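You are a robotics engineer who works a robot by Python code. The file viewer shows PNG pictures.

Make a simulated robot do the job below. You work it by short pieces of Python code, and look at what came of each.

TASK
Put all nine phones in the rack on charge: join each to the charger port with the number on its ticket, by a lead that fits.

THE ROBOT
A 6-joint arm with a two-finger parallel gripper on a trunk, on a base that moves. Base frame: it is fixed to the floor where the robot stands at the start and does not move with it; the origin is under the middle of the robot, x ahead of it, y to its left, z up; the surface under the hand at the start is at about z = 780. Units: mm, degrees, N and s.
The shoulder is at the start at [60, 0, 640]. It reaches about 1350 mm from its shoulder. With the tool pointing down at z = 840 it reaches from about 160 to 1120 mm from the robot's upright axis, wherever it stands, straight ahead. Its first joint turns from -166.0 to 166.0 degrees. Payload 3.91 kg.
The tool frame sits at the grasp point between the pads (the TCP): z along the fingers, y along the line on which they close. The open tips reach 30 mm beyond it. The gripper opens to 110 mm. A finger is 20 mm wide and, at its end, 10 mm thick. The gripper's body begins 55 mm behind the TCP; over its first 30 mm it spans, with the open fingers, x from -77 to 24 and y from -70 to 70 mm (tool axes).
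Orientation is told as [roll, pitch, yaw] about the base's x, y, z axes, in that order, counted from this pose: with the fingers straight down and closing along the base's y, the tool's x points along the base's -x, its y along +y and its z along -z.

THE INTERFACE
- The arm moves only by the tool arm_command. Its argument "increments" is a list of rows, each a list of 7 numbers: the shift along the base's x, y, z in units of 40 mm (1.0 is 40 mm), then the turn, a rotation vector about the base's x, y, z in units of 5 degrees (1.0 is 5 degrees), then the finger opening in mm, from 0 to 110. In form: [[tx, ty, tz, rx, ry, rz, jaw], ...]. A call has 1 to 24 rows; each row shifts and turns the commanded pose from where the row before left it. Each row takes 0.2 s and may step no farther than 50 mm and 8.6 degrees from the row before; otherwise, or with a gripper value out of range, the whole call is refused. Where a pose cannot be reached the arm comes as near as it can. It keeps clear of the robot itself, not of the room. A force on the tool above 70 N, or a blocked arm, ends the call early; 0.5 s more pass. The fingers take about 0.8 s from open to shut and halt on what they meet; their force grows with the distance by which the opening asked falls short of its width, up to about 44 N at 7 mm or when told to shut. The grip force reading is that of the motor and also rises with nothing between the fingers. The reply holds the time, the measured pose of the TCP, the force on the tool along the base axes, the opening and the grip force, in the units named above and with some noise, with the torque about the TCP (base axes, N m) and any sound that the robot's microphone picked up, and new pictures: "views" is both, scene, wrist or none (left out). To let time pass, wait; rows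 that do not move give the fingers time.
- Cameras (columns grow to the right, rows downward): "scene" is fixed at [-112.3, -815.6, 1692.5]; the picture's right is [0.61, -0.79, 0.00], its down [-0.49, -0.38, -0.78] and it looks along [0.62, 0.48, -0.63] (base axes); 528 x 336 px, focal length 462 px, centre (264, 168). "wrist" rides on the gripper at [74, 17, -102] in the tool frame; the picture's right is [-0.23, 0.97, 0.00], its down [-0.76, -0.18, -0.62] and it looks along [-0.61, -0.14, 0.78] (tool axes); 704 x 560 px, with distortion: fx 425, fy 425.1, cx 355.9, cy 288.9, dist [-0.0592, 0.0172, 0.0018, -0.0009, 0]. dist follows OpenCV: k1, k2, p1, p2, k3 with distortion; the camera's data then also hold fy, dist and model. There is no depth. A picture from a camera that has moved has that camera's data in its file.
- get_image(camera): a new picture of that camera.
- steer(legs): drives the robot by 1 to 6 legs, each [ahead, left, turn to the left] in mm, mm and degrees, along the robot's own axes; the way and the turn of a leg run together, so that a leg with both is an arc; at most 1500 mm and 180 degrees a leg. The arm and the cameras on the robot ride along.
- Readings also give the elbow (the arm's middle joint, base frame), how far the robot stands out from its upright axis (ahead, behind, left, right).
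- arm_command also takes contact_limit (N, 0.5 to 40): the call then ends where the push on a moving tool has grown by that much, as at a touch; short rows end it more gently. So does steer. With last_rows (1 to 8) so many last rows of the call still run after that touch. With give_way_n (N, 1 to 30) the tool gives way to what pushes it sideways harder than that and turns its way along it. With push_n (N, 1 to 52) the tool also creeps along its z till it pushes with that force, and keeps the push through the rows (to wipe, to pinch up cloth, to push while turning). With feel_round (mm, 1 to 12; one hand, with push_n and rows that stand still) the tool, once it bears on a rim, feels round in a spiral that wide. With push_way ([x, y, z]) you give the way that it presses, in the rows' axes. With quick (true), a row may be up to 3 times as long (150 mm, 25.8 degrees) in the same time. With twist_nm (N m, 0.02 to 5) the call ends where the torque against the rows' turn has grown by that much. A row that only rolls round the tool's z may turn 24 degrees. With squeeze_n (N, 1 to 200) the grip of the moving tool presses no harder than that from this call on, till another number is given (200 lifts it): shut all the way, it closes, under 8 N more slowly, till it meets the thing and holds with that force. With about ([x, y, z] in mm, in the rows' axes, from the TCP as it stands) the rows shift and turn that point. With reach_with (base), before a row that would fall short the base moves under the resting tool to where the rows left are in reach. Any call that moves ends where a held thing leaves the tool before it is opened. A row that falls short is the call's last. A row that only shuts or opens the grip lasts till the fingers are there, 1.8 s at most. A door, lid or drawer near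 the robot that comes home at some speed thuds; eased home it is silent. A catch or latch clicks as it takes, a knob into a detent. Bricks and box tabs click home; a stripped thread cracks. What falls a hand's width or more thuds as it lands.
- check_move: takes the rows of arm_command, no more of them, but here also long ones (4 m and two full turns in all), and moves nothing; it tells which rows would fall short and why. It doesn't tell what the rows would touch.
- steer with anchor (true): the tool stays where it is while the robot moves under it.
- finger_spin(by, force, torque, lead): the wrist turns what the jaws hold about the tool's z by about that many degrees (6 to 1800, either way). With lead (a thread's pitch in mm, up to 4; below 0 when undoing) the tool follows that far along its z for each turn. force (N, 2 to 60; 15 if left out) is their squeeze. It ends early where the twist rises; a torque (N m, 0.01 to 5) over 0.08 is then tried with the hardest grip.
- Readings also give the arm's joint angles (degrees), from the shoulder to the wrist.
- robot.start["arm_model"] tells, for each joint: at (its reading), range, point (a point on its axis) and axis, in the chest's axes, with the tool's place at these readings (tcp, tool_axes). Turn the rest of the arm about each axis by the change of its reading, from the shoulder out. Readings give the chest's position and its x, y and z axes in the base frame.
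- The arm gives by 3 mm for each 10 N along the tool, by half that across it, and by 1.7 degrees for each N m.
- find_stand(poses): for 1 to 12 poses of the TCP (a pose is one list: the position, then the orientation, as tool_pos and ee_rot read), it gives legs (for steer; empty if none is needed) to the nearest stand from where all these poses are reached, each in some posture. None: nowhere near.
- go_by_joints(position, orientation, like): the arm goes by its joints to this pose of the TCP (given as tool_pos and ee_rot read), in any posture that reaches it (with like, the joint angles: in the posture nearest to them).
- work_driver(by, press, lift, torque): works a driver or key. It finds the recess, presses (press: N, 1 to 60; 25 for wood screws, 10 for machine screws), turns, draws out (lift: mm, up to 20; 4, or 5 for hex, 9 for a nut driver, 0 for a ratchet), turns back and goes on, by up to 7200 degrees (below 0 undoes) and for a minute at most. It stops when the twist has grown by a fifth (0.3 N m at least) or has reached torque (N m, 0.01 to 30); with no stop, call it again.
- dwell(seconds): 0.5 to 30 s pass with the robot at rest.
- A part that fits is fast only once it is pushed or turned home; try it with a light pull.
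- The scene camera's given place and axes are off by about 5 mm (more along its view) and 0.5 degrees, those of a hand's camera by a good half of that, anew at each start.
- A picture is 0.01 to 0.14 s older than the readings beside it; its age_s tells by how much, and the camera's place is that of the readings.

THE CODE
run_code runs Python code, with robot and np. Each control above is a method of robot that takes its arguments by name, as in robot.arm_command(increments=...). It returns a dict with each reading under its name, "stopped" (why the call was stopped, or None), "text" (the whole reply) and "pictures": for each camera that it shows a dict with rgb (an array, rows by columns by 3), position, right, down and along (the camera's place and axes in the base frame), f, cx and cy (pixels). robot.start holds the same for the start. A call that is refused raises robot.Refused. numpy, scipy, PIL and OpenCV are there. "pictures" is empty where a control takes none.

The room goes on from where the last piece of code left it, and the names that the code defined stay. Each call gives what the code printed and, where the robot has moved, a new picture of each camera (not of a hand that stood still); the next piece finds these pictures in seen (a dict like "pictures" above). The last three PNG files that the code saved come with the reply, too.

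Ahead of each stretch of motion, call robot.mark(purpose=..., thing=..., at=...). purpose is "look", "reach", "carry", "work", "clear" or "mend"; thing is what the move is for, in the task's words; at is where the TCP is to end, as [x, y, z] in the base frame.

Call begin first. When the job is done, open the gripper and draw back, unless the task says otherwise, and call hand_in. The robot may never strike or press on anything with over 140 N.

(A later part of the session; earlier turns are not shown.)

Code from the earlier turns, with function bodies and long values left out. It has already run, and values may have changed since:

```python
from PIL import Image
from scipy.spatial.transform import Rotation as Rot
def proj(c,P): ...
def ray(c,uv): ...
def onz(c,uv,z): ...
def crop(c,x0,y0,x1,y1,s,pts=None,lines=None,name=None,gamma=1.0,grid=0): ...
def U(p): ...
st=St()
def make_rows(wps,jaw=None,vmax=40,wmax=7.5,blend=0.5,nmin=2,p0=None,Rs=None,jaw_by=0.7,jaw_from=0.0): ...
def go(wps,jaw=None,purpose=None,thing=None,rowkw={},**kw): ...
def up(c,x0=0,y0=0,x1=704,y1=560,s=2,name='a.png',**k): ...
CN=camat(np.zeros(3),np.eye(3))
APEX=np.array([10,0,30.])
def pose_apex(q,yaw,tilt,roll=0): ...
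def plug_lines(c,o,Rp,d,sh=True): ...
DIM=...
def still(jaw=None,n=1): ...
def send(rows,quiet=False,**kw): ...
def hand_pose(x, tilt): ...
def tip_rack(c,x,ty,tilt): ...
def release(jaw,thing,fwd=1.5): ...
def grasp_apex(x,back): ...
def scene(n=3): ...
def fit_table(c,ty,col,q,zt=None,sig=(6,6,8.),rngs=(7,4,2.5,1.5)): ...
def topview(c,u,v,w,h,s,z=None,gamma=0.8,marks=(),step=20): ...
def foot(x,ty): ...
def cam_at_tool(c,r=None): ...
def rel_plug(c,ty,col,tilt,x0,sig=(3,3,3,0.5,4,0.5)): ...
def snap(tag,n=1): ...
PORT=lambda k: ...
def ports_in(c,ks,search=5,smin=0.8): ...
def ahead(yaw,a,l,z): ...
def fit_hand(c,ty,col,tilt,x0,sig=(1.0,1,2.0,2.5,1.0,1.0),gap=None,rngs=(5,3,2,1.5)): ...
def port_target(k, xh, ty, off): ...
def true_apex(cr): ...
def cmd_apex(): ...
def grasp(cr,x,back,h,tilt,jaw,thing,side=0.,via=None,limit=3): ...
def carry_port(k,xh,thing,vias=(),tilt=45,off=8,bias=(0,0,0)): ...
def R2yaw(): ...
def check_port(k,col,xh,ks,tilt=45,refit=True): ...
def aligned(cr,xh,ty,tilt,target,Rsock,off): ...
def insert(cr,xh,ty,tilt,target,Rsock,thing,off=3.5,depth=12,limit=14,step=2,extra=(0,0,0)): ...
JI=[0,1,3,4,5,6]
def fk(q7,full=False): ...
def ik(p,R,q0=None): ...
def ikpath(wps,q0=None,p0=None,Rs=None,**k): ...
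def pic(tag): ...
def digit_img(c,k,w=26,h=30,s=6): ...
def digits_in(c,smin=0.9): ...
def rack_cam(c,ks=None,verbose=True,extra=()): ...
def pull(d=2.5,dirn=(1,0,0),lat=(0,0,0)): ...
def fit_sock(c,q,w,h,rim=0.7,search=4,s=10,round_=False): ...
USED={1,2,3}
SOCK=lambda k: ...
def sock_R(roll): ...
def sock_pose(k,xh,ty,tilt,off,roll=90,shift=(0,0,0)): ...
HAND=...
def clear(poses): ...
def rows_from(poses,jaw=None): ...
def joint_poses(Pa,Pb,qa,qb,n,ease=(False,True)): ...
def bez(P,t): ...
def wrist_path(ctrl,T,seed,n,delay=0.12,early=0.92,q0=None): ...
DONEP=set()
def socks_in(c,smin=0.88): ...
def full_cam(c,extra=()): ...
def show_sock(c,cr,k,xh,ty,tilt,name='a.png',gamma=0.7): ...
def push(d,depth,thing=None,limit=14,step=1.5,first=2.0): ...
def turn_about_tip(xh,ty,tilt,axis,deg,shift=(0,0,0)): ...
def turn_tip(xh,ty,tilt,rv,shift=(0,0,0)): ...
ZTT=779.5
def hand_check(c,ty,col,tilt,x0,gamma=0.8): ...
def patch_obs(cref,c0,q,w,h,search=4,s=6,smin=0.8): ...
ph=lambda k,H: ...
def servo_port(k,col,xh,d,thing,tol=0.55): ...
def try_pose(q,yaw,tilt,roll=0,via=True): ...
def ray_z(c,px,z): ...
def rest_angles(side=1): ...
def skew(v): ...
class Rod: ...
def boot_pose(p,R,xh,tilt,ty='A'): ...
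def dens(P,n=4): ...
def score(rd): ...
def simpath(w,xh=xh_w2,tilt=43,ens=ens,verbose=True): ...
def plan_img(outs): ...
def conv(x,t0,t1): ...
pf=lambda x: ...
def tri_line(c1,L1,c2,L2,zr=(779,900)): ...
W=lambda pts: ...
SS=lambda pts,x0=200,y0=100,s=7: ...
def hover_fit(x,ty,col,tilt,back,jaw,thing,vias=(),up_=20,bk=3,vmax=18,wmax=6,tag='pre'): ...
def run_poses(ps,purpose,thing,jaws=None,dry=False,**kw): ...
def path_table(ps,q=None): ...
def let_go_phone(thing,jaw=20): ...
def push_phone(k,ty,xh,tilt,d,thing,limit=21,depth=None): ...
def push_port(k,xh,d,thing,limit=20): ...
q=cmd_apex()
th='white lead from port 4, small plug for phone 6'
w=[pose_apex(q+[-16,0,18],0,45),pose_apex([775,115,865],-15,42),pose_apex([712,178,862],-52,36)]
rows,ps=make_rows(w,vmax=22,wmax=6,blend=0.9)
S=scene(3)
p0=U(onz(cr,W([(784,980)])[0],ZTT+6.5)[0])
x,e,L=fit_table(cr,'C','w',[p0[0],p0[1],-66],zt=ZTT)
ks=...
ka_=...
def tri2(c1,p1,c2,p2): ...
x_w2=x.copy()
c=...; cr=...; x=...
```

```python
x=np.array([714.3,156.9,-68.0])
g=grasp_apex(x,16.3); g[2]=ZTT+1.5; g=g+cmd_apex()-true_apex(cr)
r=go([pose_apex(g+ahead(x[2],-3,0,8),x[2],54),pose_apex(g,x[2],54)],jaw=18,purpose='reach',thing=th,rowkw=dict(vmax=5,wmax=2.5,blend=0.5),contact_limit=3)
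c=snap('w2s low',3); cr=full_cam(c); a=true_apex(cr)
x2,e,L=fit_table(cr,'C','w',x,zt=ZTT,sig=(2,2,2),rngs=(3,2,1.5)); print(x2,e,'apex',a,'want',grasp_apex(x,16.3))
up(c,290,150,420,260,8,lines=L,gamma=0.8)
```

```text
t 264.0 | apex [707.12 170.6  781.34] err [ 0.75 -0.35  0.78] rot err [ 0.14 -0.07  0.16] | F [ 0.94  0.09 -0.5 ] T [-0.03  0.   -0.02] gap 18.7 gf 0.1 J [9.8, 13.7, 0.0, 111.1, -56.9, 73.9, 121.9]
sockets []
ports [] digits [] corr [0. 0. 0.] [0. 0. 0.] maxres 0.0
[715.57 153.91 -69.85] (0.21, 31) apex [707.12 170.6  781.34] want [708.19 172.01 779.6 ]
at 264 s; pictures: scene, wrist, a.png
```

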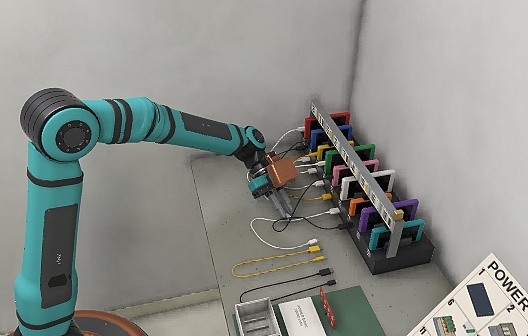

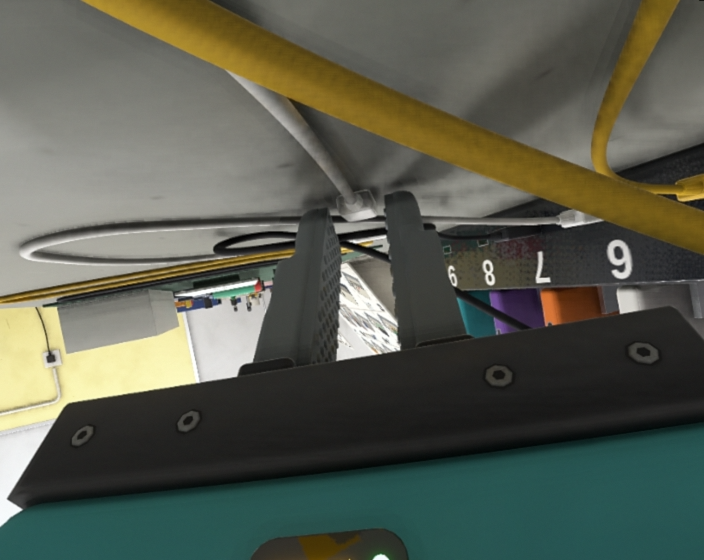

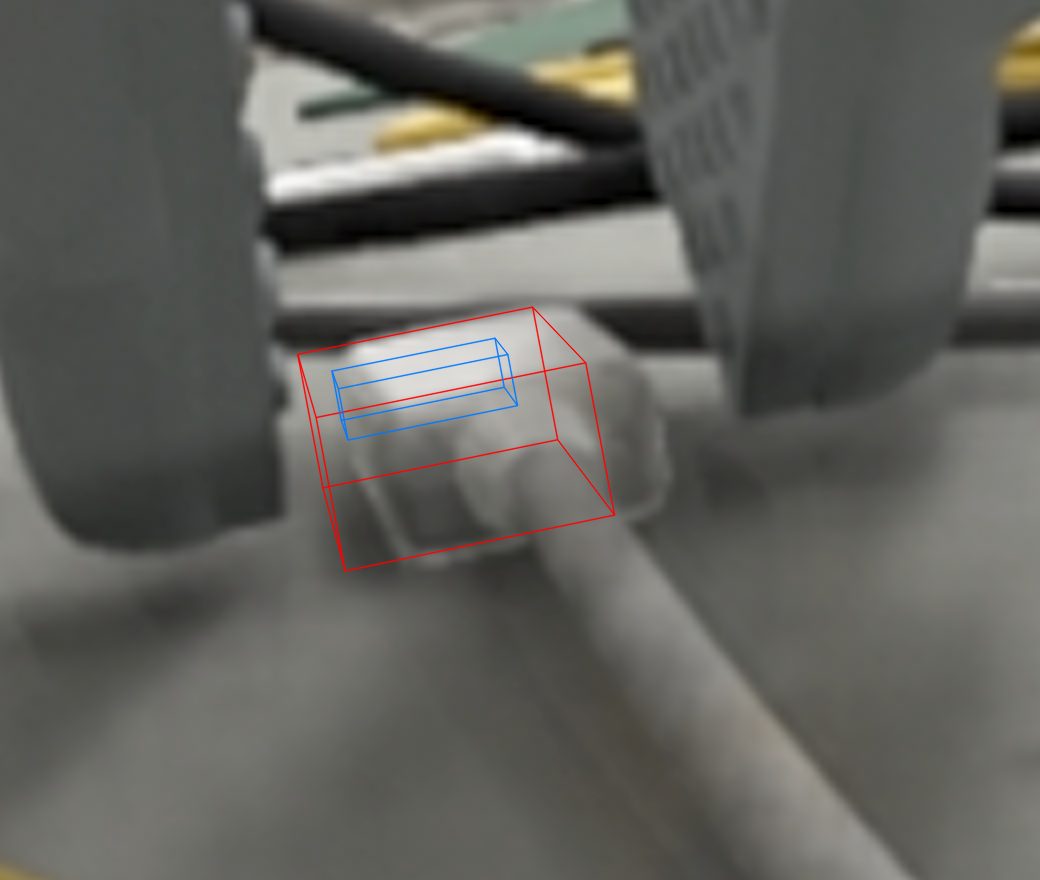

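```python
r=send(still(0,2))
c=snap('w2s grip',4); xh=hand_check(c,'C','w',54,[16.5,0,1.6,0,0,0])
cw=pic('w4s grip')
Image.fromarray(np.hstack([crop(c,315,170,395,240,8,lines=plug_lines(CN,*hand_pose(xh,54),DIM['C']),gamma=0.8),crop(c,315,170,395,240,8,gamma=0.8,grid=10),crop(cw,315,170,395,240,8,gamma=0.8,grid=10)])).save('a.png')
def retime(pd,vmax=16,wmax=7.6):
    from scipy.spatial.transform import Slerp
    P=np.array([st.p]+[p for p,R in pd]); Rr=Rot.from_matrix(np.array([st.R]+[R for p,R in pd])); Ap=P+Rr.apply(APEX)
    cost=np.maximum(((np.linalg.norm(np.diff(P,axis=0),axis=1)/vmax)**4+(np.degrees((Rr[1:]*Rr[:-1].inv()).magnitude())/wmax)**4)**0.25,1e-6); cs=np.r_[0,np.cumsum(cost)]
    n=int(np.ceil(cs[-1]+2.4)); w=np.ones(n); w[[0,-1]]=0.3; w[[1,-2]]=0.65; w[[2,-3]]=0.88; ss=np.minimum(np.cumsum(w)/w.sum()*cs[-1],cs[-1]); sl=Slerp(cs,Rr)
    return [(np.array([np.interp(s_,cs,P[:,k]) for k in range(3)]),sl(s_).as_matrix()) for s_ in ss]
T=sock_pose(6,xh,'C',54,22); q=cmd_apex()
pd=wrist_path([q+ahead(-68,-14,0,30),[712,185,880],[775,165,900]],T,[40,10,0,123,-50,-57,125],80,delay=0.14,early=0.95)
ps=retime(pd,wmax=8.2); path_table(ps[::2]); run_poses(ps,'carry',th,dry=True)
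```

```text
t 264.7 | apex [707.09 170.96 780.94] err [0.73 0.01 0.38] rot err [0.09 0.04 0.3 ] | F [0.18 0.26 0.6 ] T [-0.03  0.02  0.03] gap 10.5 gf 43.7 J [9.8, 13.7, 0.0, 111.1, -56.9, 73.9, 121.9]
    mean force: [0.05, -0.15, -0.26]
hand [16.49 -0.35  2.27  2.12 -0.05  0.62] (0.13, 23)
from [  9.8   14.13 110.92 -56.9   74.03 122.04] to [ 41.61  10.28 122.63 -53.35 -56.88 125.48]
[706. 173. 785.] [ 10.  14. 111. -57.  74. 122.] {'body': 823, 'brown': 901, 'cam': 786, 'block': 865, 'fing': 785, 'wrist': 853}
[706. 177. 806.] [ 10.  11. 111. -57.  71. 122.] {'body': 843, 'brown': 920, 'cam': 813, 'block': 887, 'fing': 805, 'wrist': 878}
[711. 179. 826.] [ 12.   5. 115. -56.  56. 123.] {'body': 860, 'brown': 930, 'cam': 851, 'block': 906, 'fing': 821, 'wrist': 909}
[718. 179. 843.] [ 16.   1. 118. -56.  39. 123.] {'body': 869, 'brown': 930, 'cam': 881, 'block': 917, 'fing': 834, 'wrist': 927}
[729. 177. 859.] [ 21.  -2. 121. -55.  21. 123.] {'body': 872, 'brown': 924, 'cam': 901, 'block': 920, 'fing': 846, 'wrist': 929}
[743. 173. 872.] [ 27.  -3. 124. -55.   0. 124.] {'body': 869, 'brown': 911, 'cam': 912, 'block': 916, 'fing': 856, 'wrist': 919}
[760. 167. 881.] [ 33.  -1. 125. -54. -20. 125.] {'body': 861, 'brown': 893, 'cam': 912, 'block': 905, 'fing': 862, 'wrist': 900}
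[779. 159. 884.] [ 38.   3. 125. -54. -39. 125.] {'body': 848, 'brown': 872, 'cam': 902, 'block': 888, 'fing': 864, 'wrist': 870}
[798. 149. 880.] [ 41.   8. 124. -53. -55. 125.] {'body': 831, 'brown': 849, 'cam': 884, 'block': 868, 'fing': 860, 'wrist': 836}
[809. 143. 874.] [ 42.  10. 123. -53. -57. 125.] {'body': 823, 'brown': 840, 'cam': 876, 'block': 859, 'fing': 854, 'wrist': 826}
max step 13.6 7.8 19
max u, max v, min z: {'body': (763, 293, 823), 'brown': (825, 243, 840), 'cam': (682, 350, 786), 'block': (774, 257, 859), 'fing': (821, 246, 785), 'wrist': (717, 396, 826)}
at 265 s; pictures: scene, wrist, a.png
```

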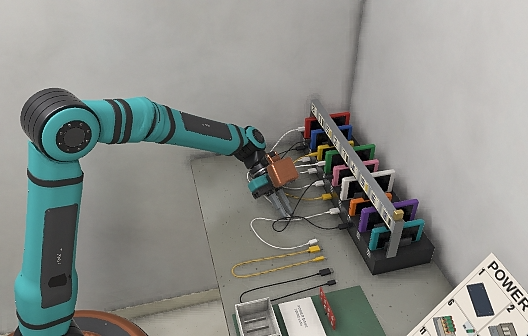

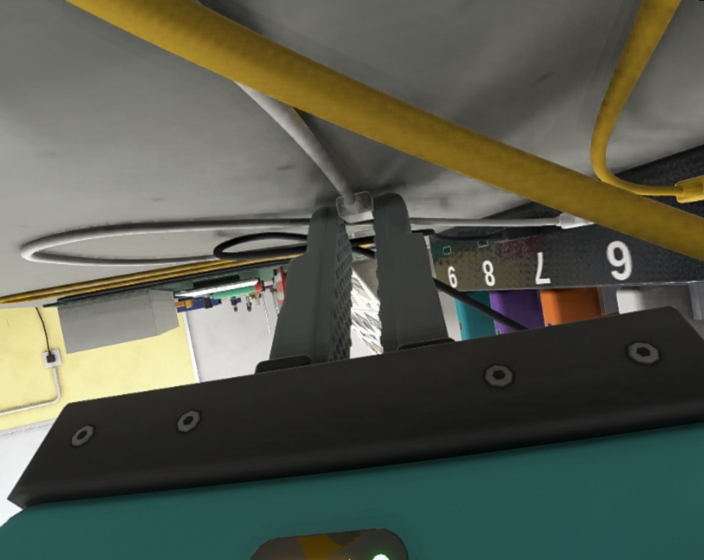

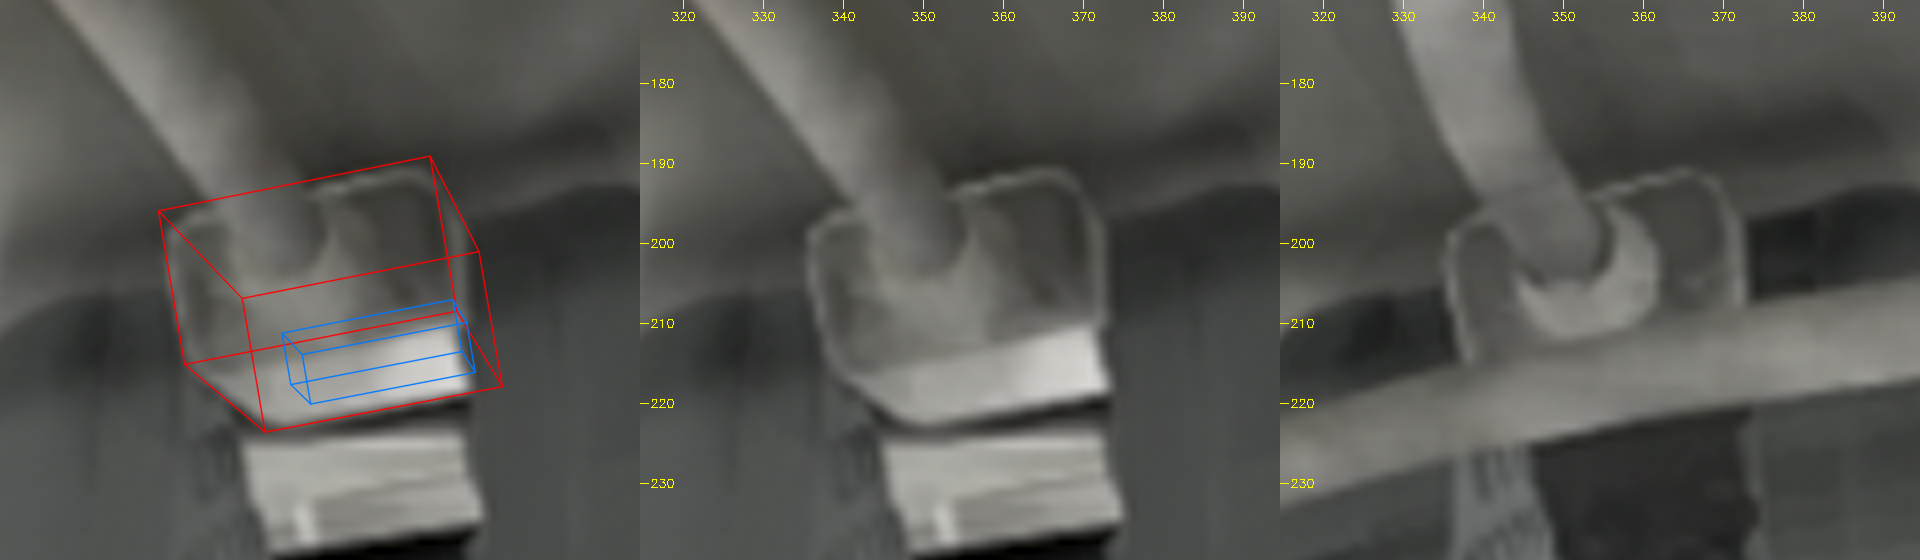

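```python
xh=np.array([16.7,-0.15,2.25,0.7,0,0.])
T=sock_pose(6,xh,'C',54,20); q=cmd_apex()
pd=wrist_path([q+ahead(-68,-42,0,12),[700,192,875],[775,165,905]],T,[40,10,0,123,-50,-57,125],80,delay=0.2,early=0.95)
ps=retime(pd,vmax=13,wmax=8.0); print([U(p+R@APEX).round().tolist() for p,R in ps[:8]])
r=run_poses(ps,'carry',th)
c=snap('P6 pre',4); cr=full_cam(c)
show_sock(c,cr,6,xh,'C',54)
S=scene(4); S_P6=S; r_P6=dict(st.last); crop(S,200,140,360,300,7,name='s3.png');
```

```text
from [  9.8   14.13 110.92 -56.9   74.03 122.04] to [ 41.15  10.2  122.95 -51.15 -56.22 124.63]
[[705.0, 174.0, 782.0], [703.0, 181.0, 786.0], [701.0, 187.0, 795.0], [701.0, 191.0, 806.0], [703.0, 192.0, 815.0], [705.0, 192.0, 824.0], [708.0, 191.0, 832.0], [712.0, 190.0, 840.0]]
max step 11.9 7.2 22
max u, max v, min z: {'body': (763, 306, 820), 'brown': (823, 255, 838), 'cam': (681, 363, 783), 'block': (773, 269, 858), 'fing': (823, 259, 782), 'wrist': (716, 406, 824)}
t 269.7 | apex [812.96 143.5  874.32] err [ 2.06 -0.04  0.05] rot err [0.08 0.06 0.2 ] | F [0.1 0.2 0.3] T [-0.02 -0.01 -0.02] gap 10.5 gf 44.3 J [41.3, 9.9, 0.0, 122.9, -51.5, -56.4, 124.9]
sockets []
ports [] digits [6] corr [0.07 0.57 0.4 ] [ 0.03 -0.02  0.03] maxres 0.04
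to go [17.96 -0.8  -0.47] axis [ 1. -0. -0.]
at 270 s; pictures: scene, wrist, a.png, s3.png
```

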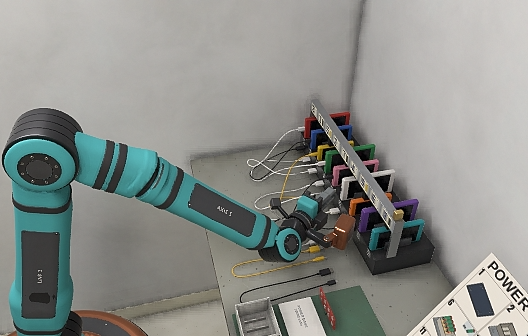

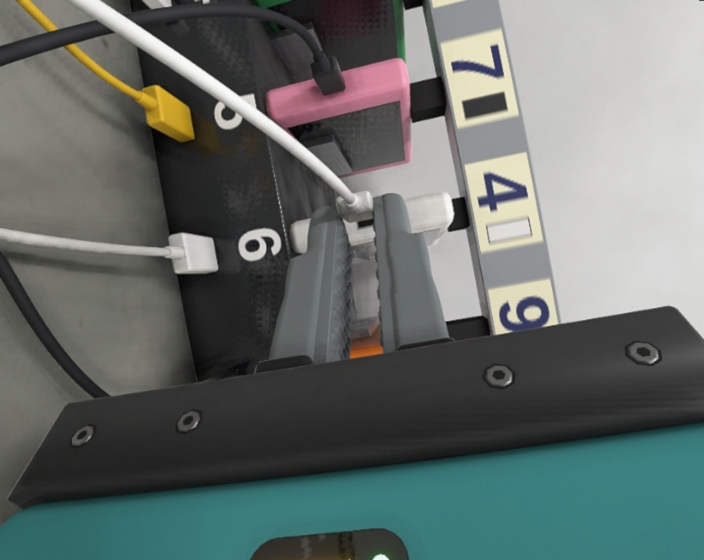

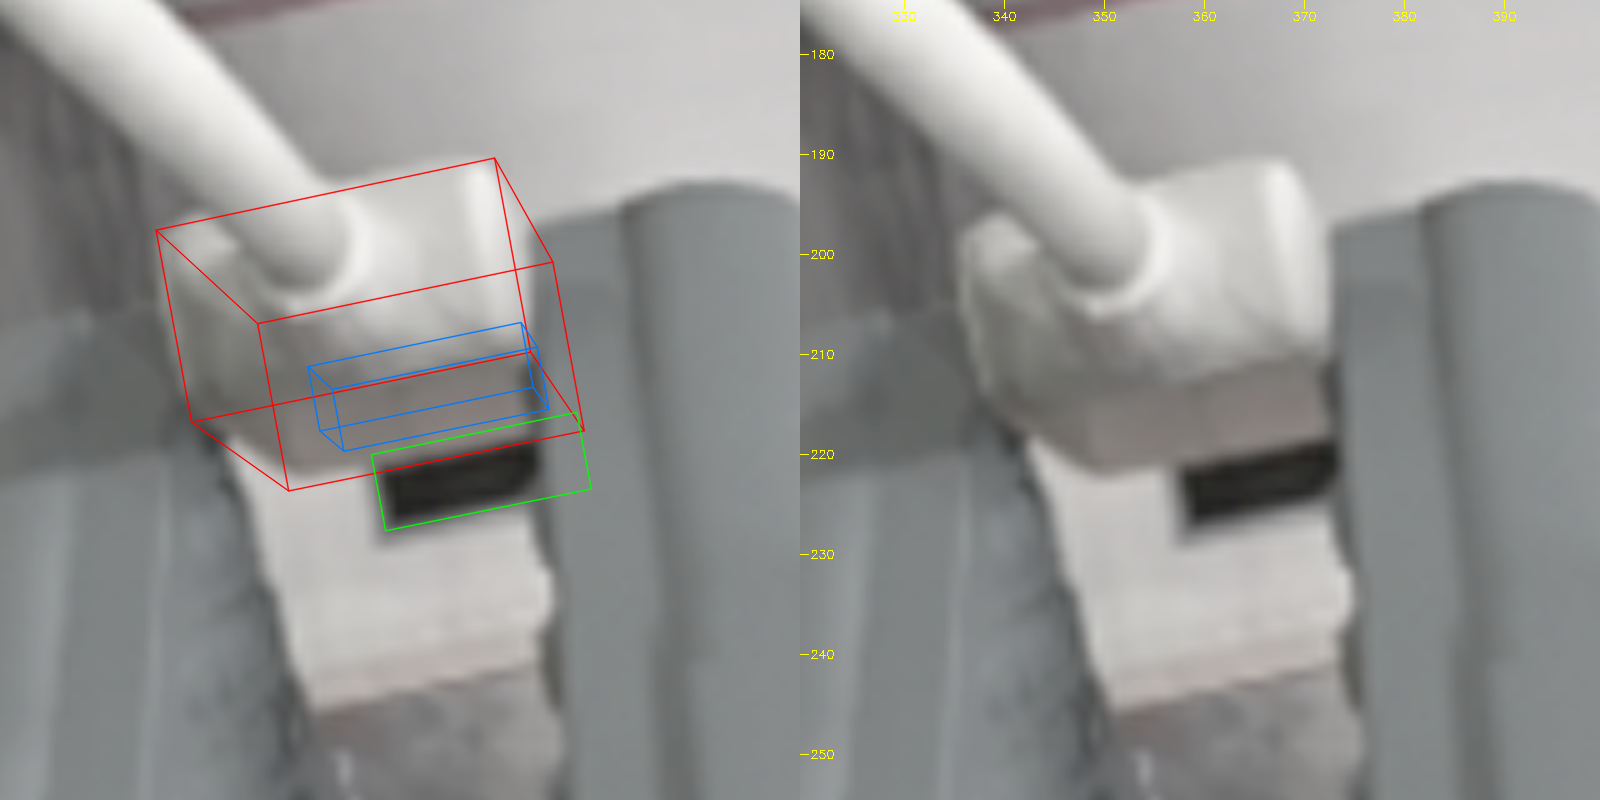

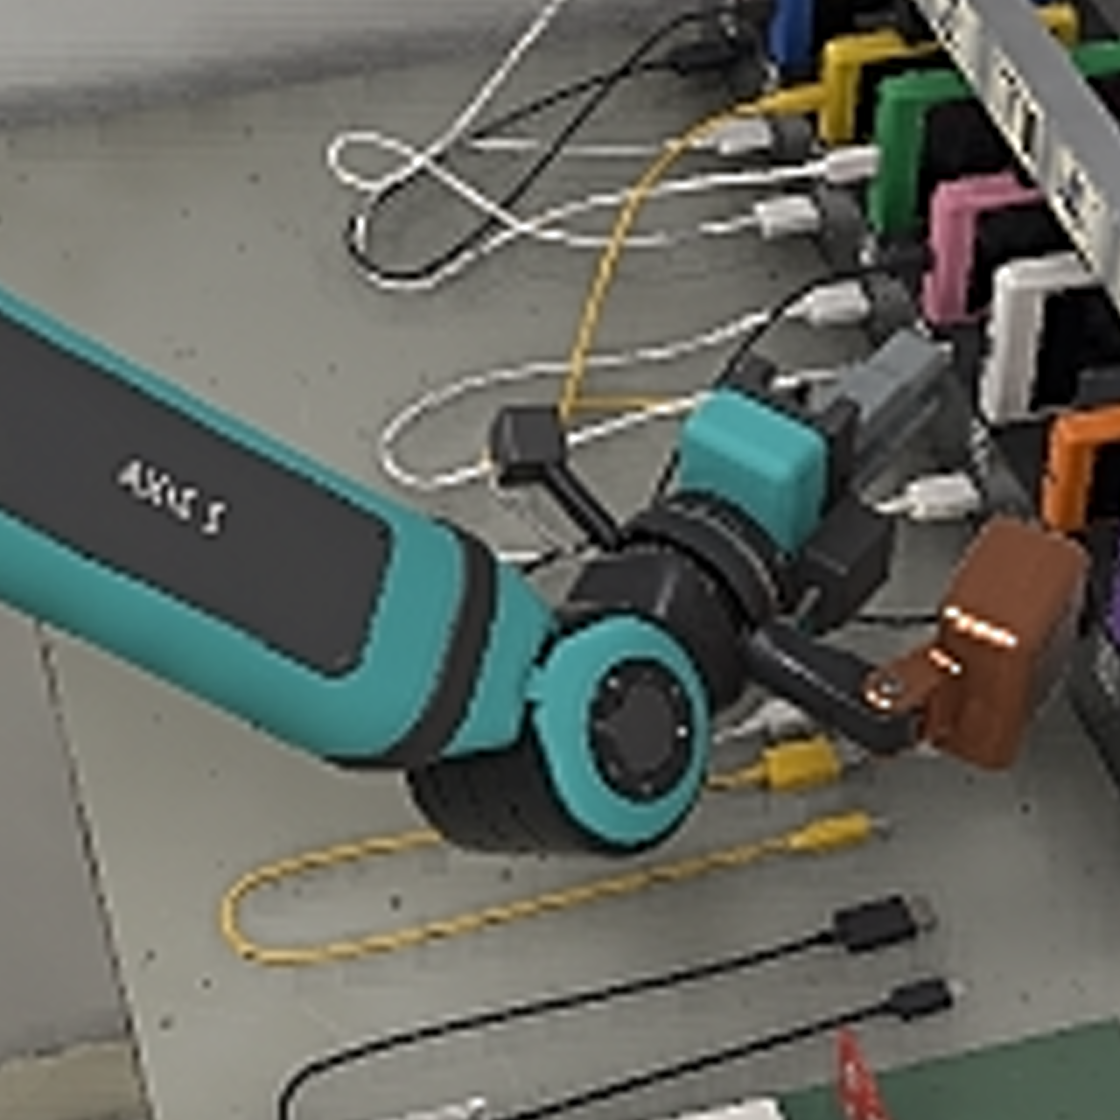

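```python
def finish_phone(k,ty,xh,tilt,roll,cr,thing,bias=(0,0,0),limit=22):
    T=aligned(cr,xh,ty,tilt,SOCK(k)+np.array(bias),sock_R(roll),5.5)
    r=go([T],purpose='work',thing=thing,rowkw=dict(vmax=6,wmax=2),contact_limit=6)
    c=snap('P%d near'%k,4); cr=full_cam(c); show_sock(c,cr,k,xh,ty,tilt)
    d=SOCK(k)+np.array(bias)-tip_rack(cr,xh,ty,tilt)[0]
    if r['stopped'] or np.abs(d[1:]).max()>1.5 or d[0]<3: return False,c,cr
    return push_phone(k,ty,xh,tilt,d,thing,limit=limit,depth=DIM[ty]['sl']+9)
ok,c,cr=finish_phone(6,'C',xh,54,90,cr,'small white plug into phone 6',bias=(0,0,0.1))
```

```text
t 270.9 | apex [823.32 143.58 873.32] err [-0.04  0.81 -0.58] rot err [0.08 0.06 0.2 ] | F [0.22 0.04 0.6 ] T [-0.02 -0.03 -0.01] gap 10.5 gf 43.7 J [41.2, 11.0, 0.0, 121.7, -51.6, -56.2, 125.1]
sockets []
ports [] digits [6] corr [-0.04  0.48  0.09] [ 0.02 -0.    0.02] maxres 0.03
to go [ 7.7  -0.78  0.86] axis [ 1. -0. -0.]
t 274.4 | apex [836.25 143.74 875.04] err [0.01 1.63 0.06] rot err [ 0.28 -0.04  0.8 ] | F [-4.17  1.36  3.8 ] T [ 0.08 -0.13  0.13] gap 10.5 gf 43.9 J [41.4, 12.1, 0.0, 120.1, -52.3, -56.6, 126.0]
    heard: snap | stopped in row 15: the force on the tool changed by as much as was asked; the commanded pose now lies on the row's line, as far along as the tool got
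moved [12.93  0.16  1.72]
sockets []
ports [] digits [6] corr [ 0.07 -0.95 -0.24] [-0.04  0.01 -0.03] maxres 0.06
True to go [-5.37  0.27 -0.53]
t 275.3 | apex [835.86 142.54 874.97] err [2.17 0.09 0.04] rot err [ 0.14 -0.02 -0.2 ] | F [ 5.25 -1.29 -1.5 ] T [-0.03  0.01 -0.18] gap 10.5 gf 43.9 J [41.1, 11.8, 0.0, 120.4, -51.4, -55.8, 125.5]
    mean force: [2.71, -3.46, -0.95]
pull moved [-0.38 -1.2  -0.07]
held True
at 275 s; pictures: scene, wrist, a.png
```

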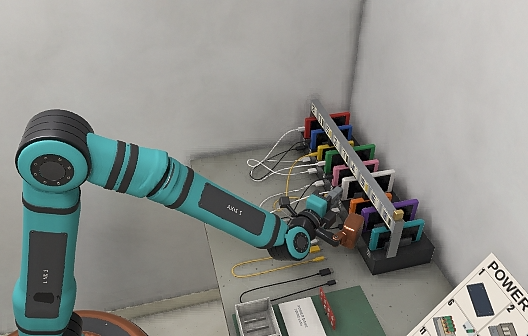

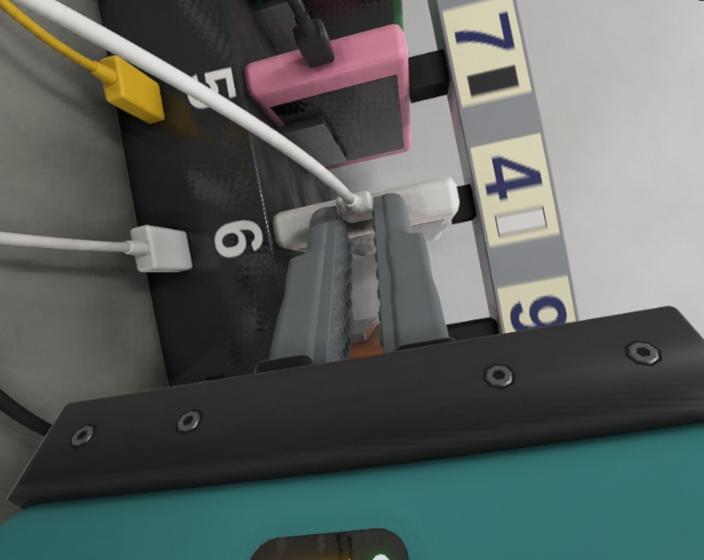

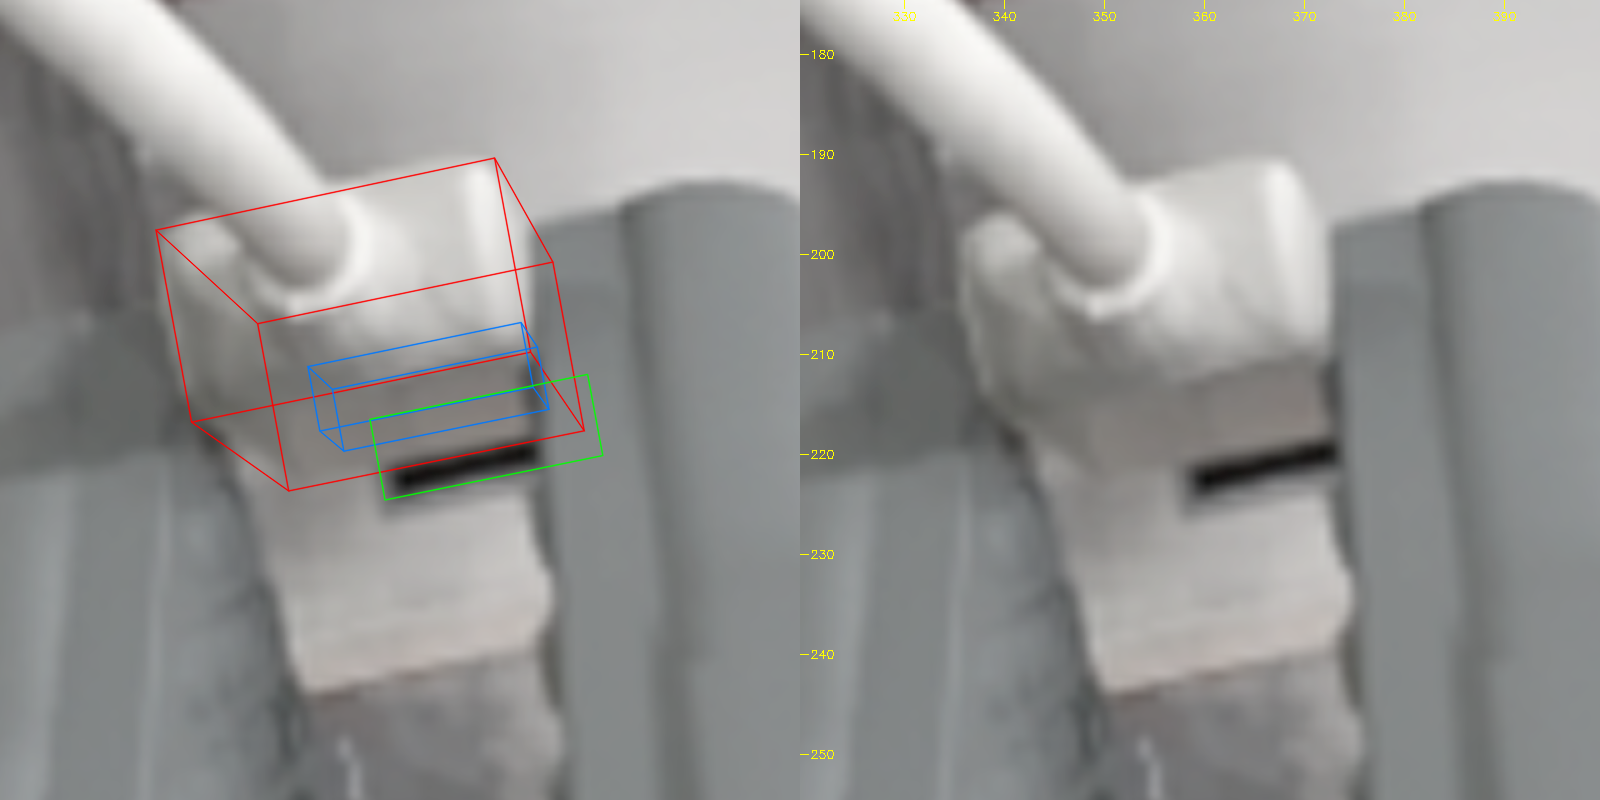

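```python
DONEP.add(6)
def frames(q):
    p,R,pts=fk(q,True); f=pts[5]-pts[4]; f/=np.linalg.norm(f)
    q2=np.array(q,float); q2[5]+=1; R2=fk(q2)[1]; a=Rot.from_matrix(R2@R.T).as_rotvec(); a/=np.linalg.norm(a)
    return p,R,pts,f,a
def circ(cn,ax,r,n=36):
    e1=np.cross(ax,[0.3,0.2,1.]); e1/=np.linalg.norm(e1); e2=np.cross(ax,e1); t=np.linspace(0,2*np.pi,n+1); return cn+r*(np.outer(np.cos(t),e1)+np.outer(np.sin(t),e2))
q=np.array(r_P6['joint angles']); p,R,pts,f,a=frames(q); sh=np.array(r_P6['tool_pos'])-p; pts=[x_+sh for x_ in pts]; print(U(a),U(f),[U(x_).round() for x_ in pts])
if a[2]<0: a=-a
Ls=[(proj(S_P6,circ(pts[5]+a*h,a,r_)),col) for h,r_,col in ((42,36,(255,0,0)),(-42,36,(0,255,0)))]
Ls+=[(proj(S_P6,circ(pts[5]-f*h,f,r_)),(255,255,0)) for h,r_ in ((62,42),(150,42),(300,45))]
Ls+=[(proj(S_P6,circ(pts[5]+R[:,2]*h,R[:,2],r_)),(255,0,255)) for h,r_ in ((60,38),(92,36))]
crop(S_P6,190,170,370,280,9,lines=Ls,name='w.png',gamma=0.7);
```

```text
[-0.49  0.66 -0.57] [ 0.73 -0.05 -0.68] [array([ 51.,  37., 485.]), array([ 51.,  37., 635.]), array([ 82.,  35., 810.]), array([ 198.,   26., 1211.]), array([ 358.,   15., 1126.]), array([630.,  -5., 873.]), array([686.,  37., 874.])]
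at 275 s; pictures: w.png
```

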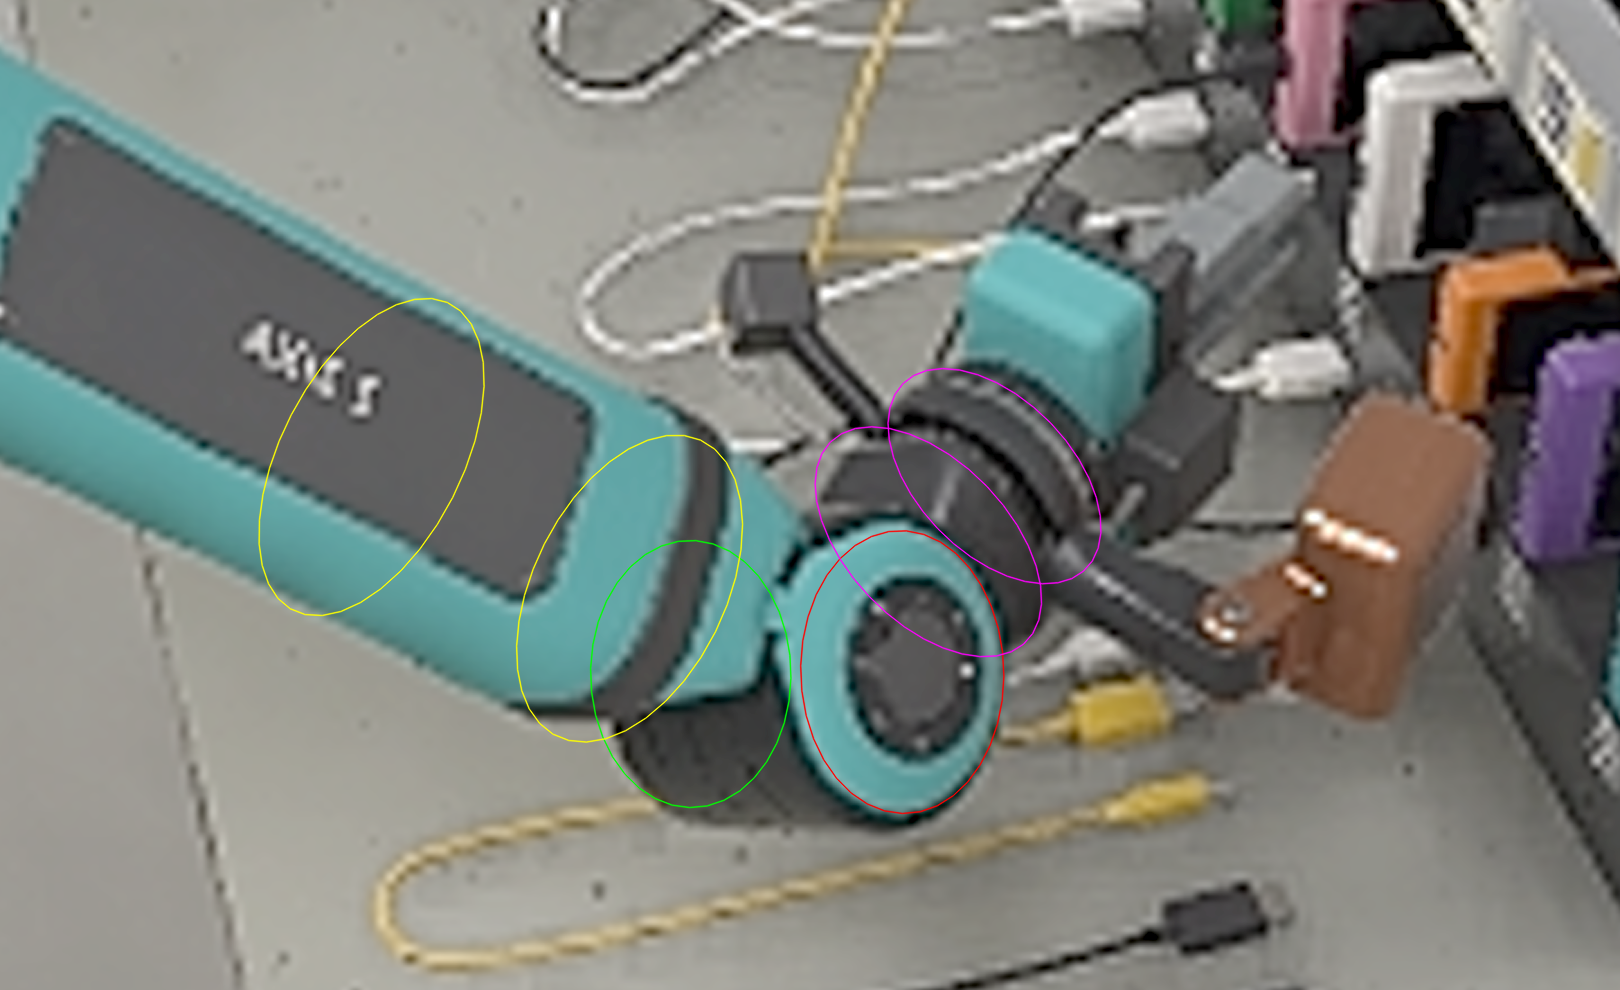

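```python
OBS={'sign':([699,-207,779],[704,-110,823.5]),'bin':([505,-240,779],[579,-109,827.5]),'plate':([598,-230,779],[680,-111,794]),'base':([854,-92,779],[1010,500,837]),'table':([480,-900,700],[1040,502,779.5])}
def arm_cloud(q):
    p,R,pts,f,a=frames(q); c5=pts[5]; out={}
    out['j5']=np.vstack([circ(c5+a*h,a,r_) for h in np.linspace(-42,42,8) for r_ in (41,)]+[circ(c5+a*h,a,r_) for h in (-47,47) for r_ in (10,25)])
    out['fore']=np.vstack([circ(c5-f*h,f,50 if h>60 else 42) for h in np.arange(40,330,12)])
    out['flange']=np.vstack([circ(c5+R[:,2]*h,R[:,2],40) for h in np.arange(20,116,10)])
    for k in ('body','brown','cam','fing','block'):
        lo,hi=HAND[k].min(0),HAND[k].max(0); g=np.stack(np.meshgrid(*[np.linspace(lo[i],hi[i],7) for i in range(3)]),-1).reshape(-1,3)
        out[k]=p+(HAND[k] if k in('cam','fing') else g)@R.T
    return {k:np.array([U(x_) for x_ in v]) for k,v in out.items()}
def gaps(q,lim=45):
    res={}
    for k,v in arm_cloud(q).items():
        for o,(lo,hi) in OBS.items():
            d=np.linalg.norm(np.maximum(np.maximum(np.array(lo)-v,v-np.array(hi)),0),axis=1).min()
            if d<lim: res[k+'-'+o]=round(float(d),1)
    return res
for k,ty,xh_ in ((8,'C',[16.7,-0.15,2.25,0.7,0,0]),(9,'M',[16,-0.2,2.6,0.7,0,0])):
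    for off in (22,-DIM[ty]['sl']):
        T=sock_pose(k,np.array(xh_),ty,54,off); q=ik(*T,np.array([52,12,0,120,-62,-65,130.])); print(k,off,q[JI].round(),gaps(q))
T=sock_pose(9,np.array([16,-0.2,2.6,0.7,0,0]),'M',54,-5.5,roll=-90); q=ik(*T,np.array([30,12,0,120,50,-45,-120.])); print('9 left',q[JI].round(),gaps(q))
```

```text
8 22 [ 53.  12. 121. -62. -63. 131.] {'j5-bin': 8.4, 'j5-plate': 21.8, 'j5-table': 36.3, 'fore-bin': 42.9, 'flange-sign': 18.5, 'flange-plate': 40.2, 'body-sign': 40.1, 'body-table': 42.7, 'fing-base': 37.4}
8 -6.6 [ 52.  14. 118. -62. -62. 131.] {'j5-sign': 24.5, 'j5-bin': 30.1, 'j5-plate': 21.7, 'j5-table': 36.2, 'flange-sign': 12.6, 'flange-plate': 40.2, 'body-table': 42.7, 'brown-base': 24.2, 'fing-base': 17.9}
9 22 [ 58.  14. 118. -67. -67. 133.] {'j5-sign': 44.7, 'j5-bin': 6.5, 'j5-plate': 17.8, 'j5-table': 32.3, 'fore-bin': 38.8, 'flange-sign': 6.9, 'flange-plate': 36.4, 'body-sign': 5.0, 'body-plate': 35.3, 'body-table': 38.9, 'fing-base': 34.2, 'block-sign': 39.1}
9 -5.5 [ 58.  16. 115. -67. -66. 134.] {'j5-sign': 21.2, 'j5-bin': 28.6, 'j5-plate': 17.7, 'j5-table': 32.2, 'fore-bin': 43.1, 'flange-sign': 6.9, 'flange-plate': 36.4, 'body-sign': 28.5, 'body-table': 38.9, 'fing-base': 14.0}
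9 left [  31.   13.  120.   54.  -58. -127.] {'j5-table': 32.6, 'body-table': 38.5, 'brown-base': 0.8, 'fing-base': 13.6}
at 275 s; pictures: none, as the robot has not moved
```

```python
def path_gaps(ps,lim=40,q=None):
    best={}
    for i,(p,R) in enumerate(ps):
        q=ik(p,R,q)
        for k,d in gaps(q,lim).items():
            if not k.startswith('fing-t') and not k.startswith('cam-t') and d<best.get(k,(1e9,))[0]: best[k]=(d,i)
    print(best); return best
let_go_phone('small white plug in phone 6',18)
th='yellow lead for port 9, barrel plug for phone 7'
T=pose_apex([735,1,800],0,45); q=cmd_apex()
pd=wrist_path([q+[-22,-32,0],[770,60,915],[738,2,860]],T,[42,0,0,123,30,15,-30],80,delay=0.1,early=0.8)
ps=retime(pd,vmax=22,wmax=8.0); path_table(ps[::2]); path_gaps(ps); run_poses(ps,'reach',th,dry=True)
```

```text
from [ 41.08  12.14 120.21 -51.51 -55.69 125.35] to [ 40.99  -0.11 123.09  12.6   12.36 -14.99]
[831. 137. 875.] [ 41.  12. 121. -52. -56. 125.] {'body': 823, 'brown': 839, 'cam': 877, 'block': 859, 'fing': 855, 'wrist': 825}
[818. 119. 879.] [ 42.   9. 123. -48. -52. 117.] {'body': 828, 'brown': 855, 'cam': 875, 'block': 869, 'fing': 859, 'wrist': 834}
[807. 104. 882.] [ 41.   5. 125. -40. -43. 100.] {'body': 835, 'brown': 884, 'cam': 866, 'block': 886, 'fing': 864, 'wrist': 849}
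[795.  88. 884.] [ 39.   2. 126. -31. -34.  81.] {'body': 846, 'brown': 914, 'cam': 858, 'block': 903, 'fing': 868, 'wrist': 865}
[784.  73. 884.] [ 38.  -0. 126. -22. -24.  61.] {'body': 860, 'brown': 942, 'cam': 853, 'block': 919, 'fing': 871, 'wrist': 885}
[772.  56. 880.] [ 37.  -2. 126. -12. -14.  39.] {'body': 875, 'brown': 964, 'cam': 853, 'block': 933, 'fing': 872, 'wrist': 902}
[760.  39. 872.] [ 37.  -3. 124.  -2.  -2.  16.] {'body': 889, 'brown': 976, 'cam': 857, 'block': 940, 'fing': 867, 'wrist': 919}
[748.  20. 854.] [ 39.  -2. 122.   9.   9.  -8.] {'body': 893, 'brown': 969, 'cam': 861, 'block': 935, 'fing': 853, 'wrist': 927}
[737.   4. 820.] [ 41.  -1. 122.  13.  12. -15.] {'body': 868, 'brown': 937, 'cam': 841, 'block': 907, 'fing': 820, 'wrist': 907}
[735.   1. 800.] [ 41.  -0. 123.  13.  12. -15.] {'body': 850, 'brown': 917, 'cam': 825, 'block': 888, 'fing': 800, 'wrist': 891}
{'j5-table': (38.2, 0), 'brown-base': (10.5, 0), 'fing-base': (21.2, 0)}
max step 18.8 7.7 19
max u, max v, min z: {'body': (783, 108, 823), 'brown': (843, 53, 839), 'cam': (696, 142, 825), 'block': (793, 57, 859), 'fing': (843, 137, 800), 'wrist': (735, 93, 825)}
at 276 s; pictures: scene, wrist
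```

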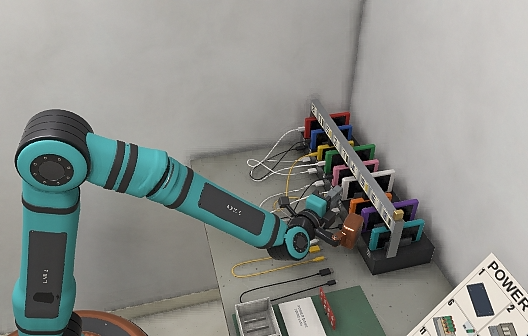

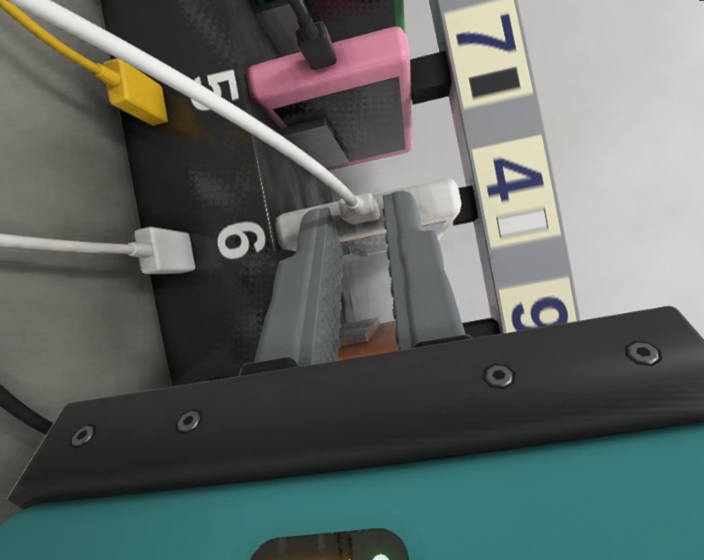

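```python
Ts=[sock_pose(8,np.array([16.7,-0.15,2.25,0.7,0,0]),'C',54,-8),sock_pose(9,np.array([16,-0.2,2.6,0.7,0,0]),'M',54,-8)]
t=robot.check_move(increments=rows_from(Ts))['text']; print(t)
assert 'every row' in t
r=run_poses(ps,'reach',th,jaws=[18]*7+[14.5]*(len(ps)-7))
c=snap('y1s pre',4); cr=full_cam(c)
x,e,L=fit_table(cr,'R','y',[755.5,0.8,0],zt=ZTT); print(x,e,true_apex(cr))
up(c,270,90,450,250,6,lines=L,gamma=0.8)
c0=pic('w1A high'); cr0=full_cam(c0); print(fit_table(cr0,'R','y',[755.5,0.8,0],zt=ZTT)[:2])
S=scene(3); crop(S,200,140,360,300,7,name='s3.png');
```

```text
every row is in reach
max step 18.8 7.7 19
max u, max v, min z: {'body': (783, 108, 823), 'brown': (843, 53, 839), 'cam': (696, 142, 825), 'block': (793, 57, 859), 'fing': (843, 137, 800), 'wrist': (735, 93, 825)}
t 280.5 | apex [736.1    2.18 800.57] err [1.2  1.08 0.62] rot err [0.14 0.2  0.14] | F [-0.02  0.86  0.3 ] T [-0.01 -0.01  0.  ] gap 14.9 gf 0.0 J [41.0, -0.3, 0.0, 123.0, 13.0, 12.7, -15.4]
sockets []
ports [] digits [6, 7] corr [0.44 0.35 0.4 ] [ 0.01 -0.05 -0.04] maxres 0.21
[755.94   0.17  -0.05] (0.11, 54) [736.56   2.53 800.98]
sockets [7, 9]
ports [8, 9] digits [4, 5, 7, 8, 9] corr [1.91 0.55 1.08] [ 0.13 -0.22  0.2 ] maxres 0.24
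(array([757.31,   0.29,  -0.5 ]), (0.13, 71))
at 281 s; pictures: scene, wrist, a.png, s3.png
```

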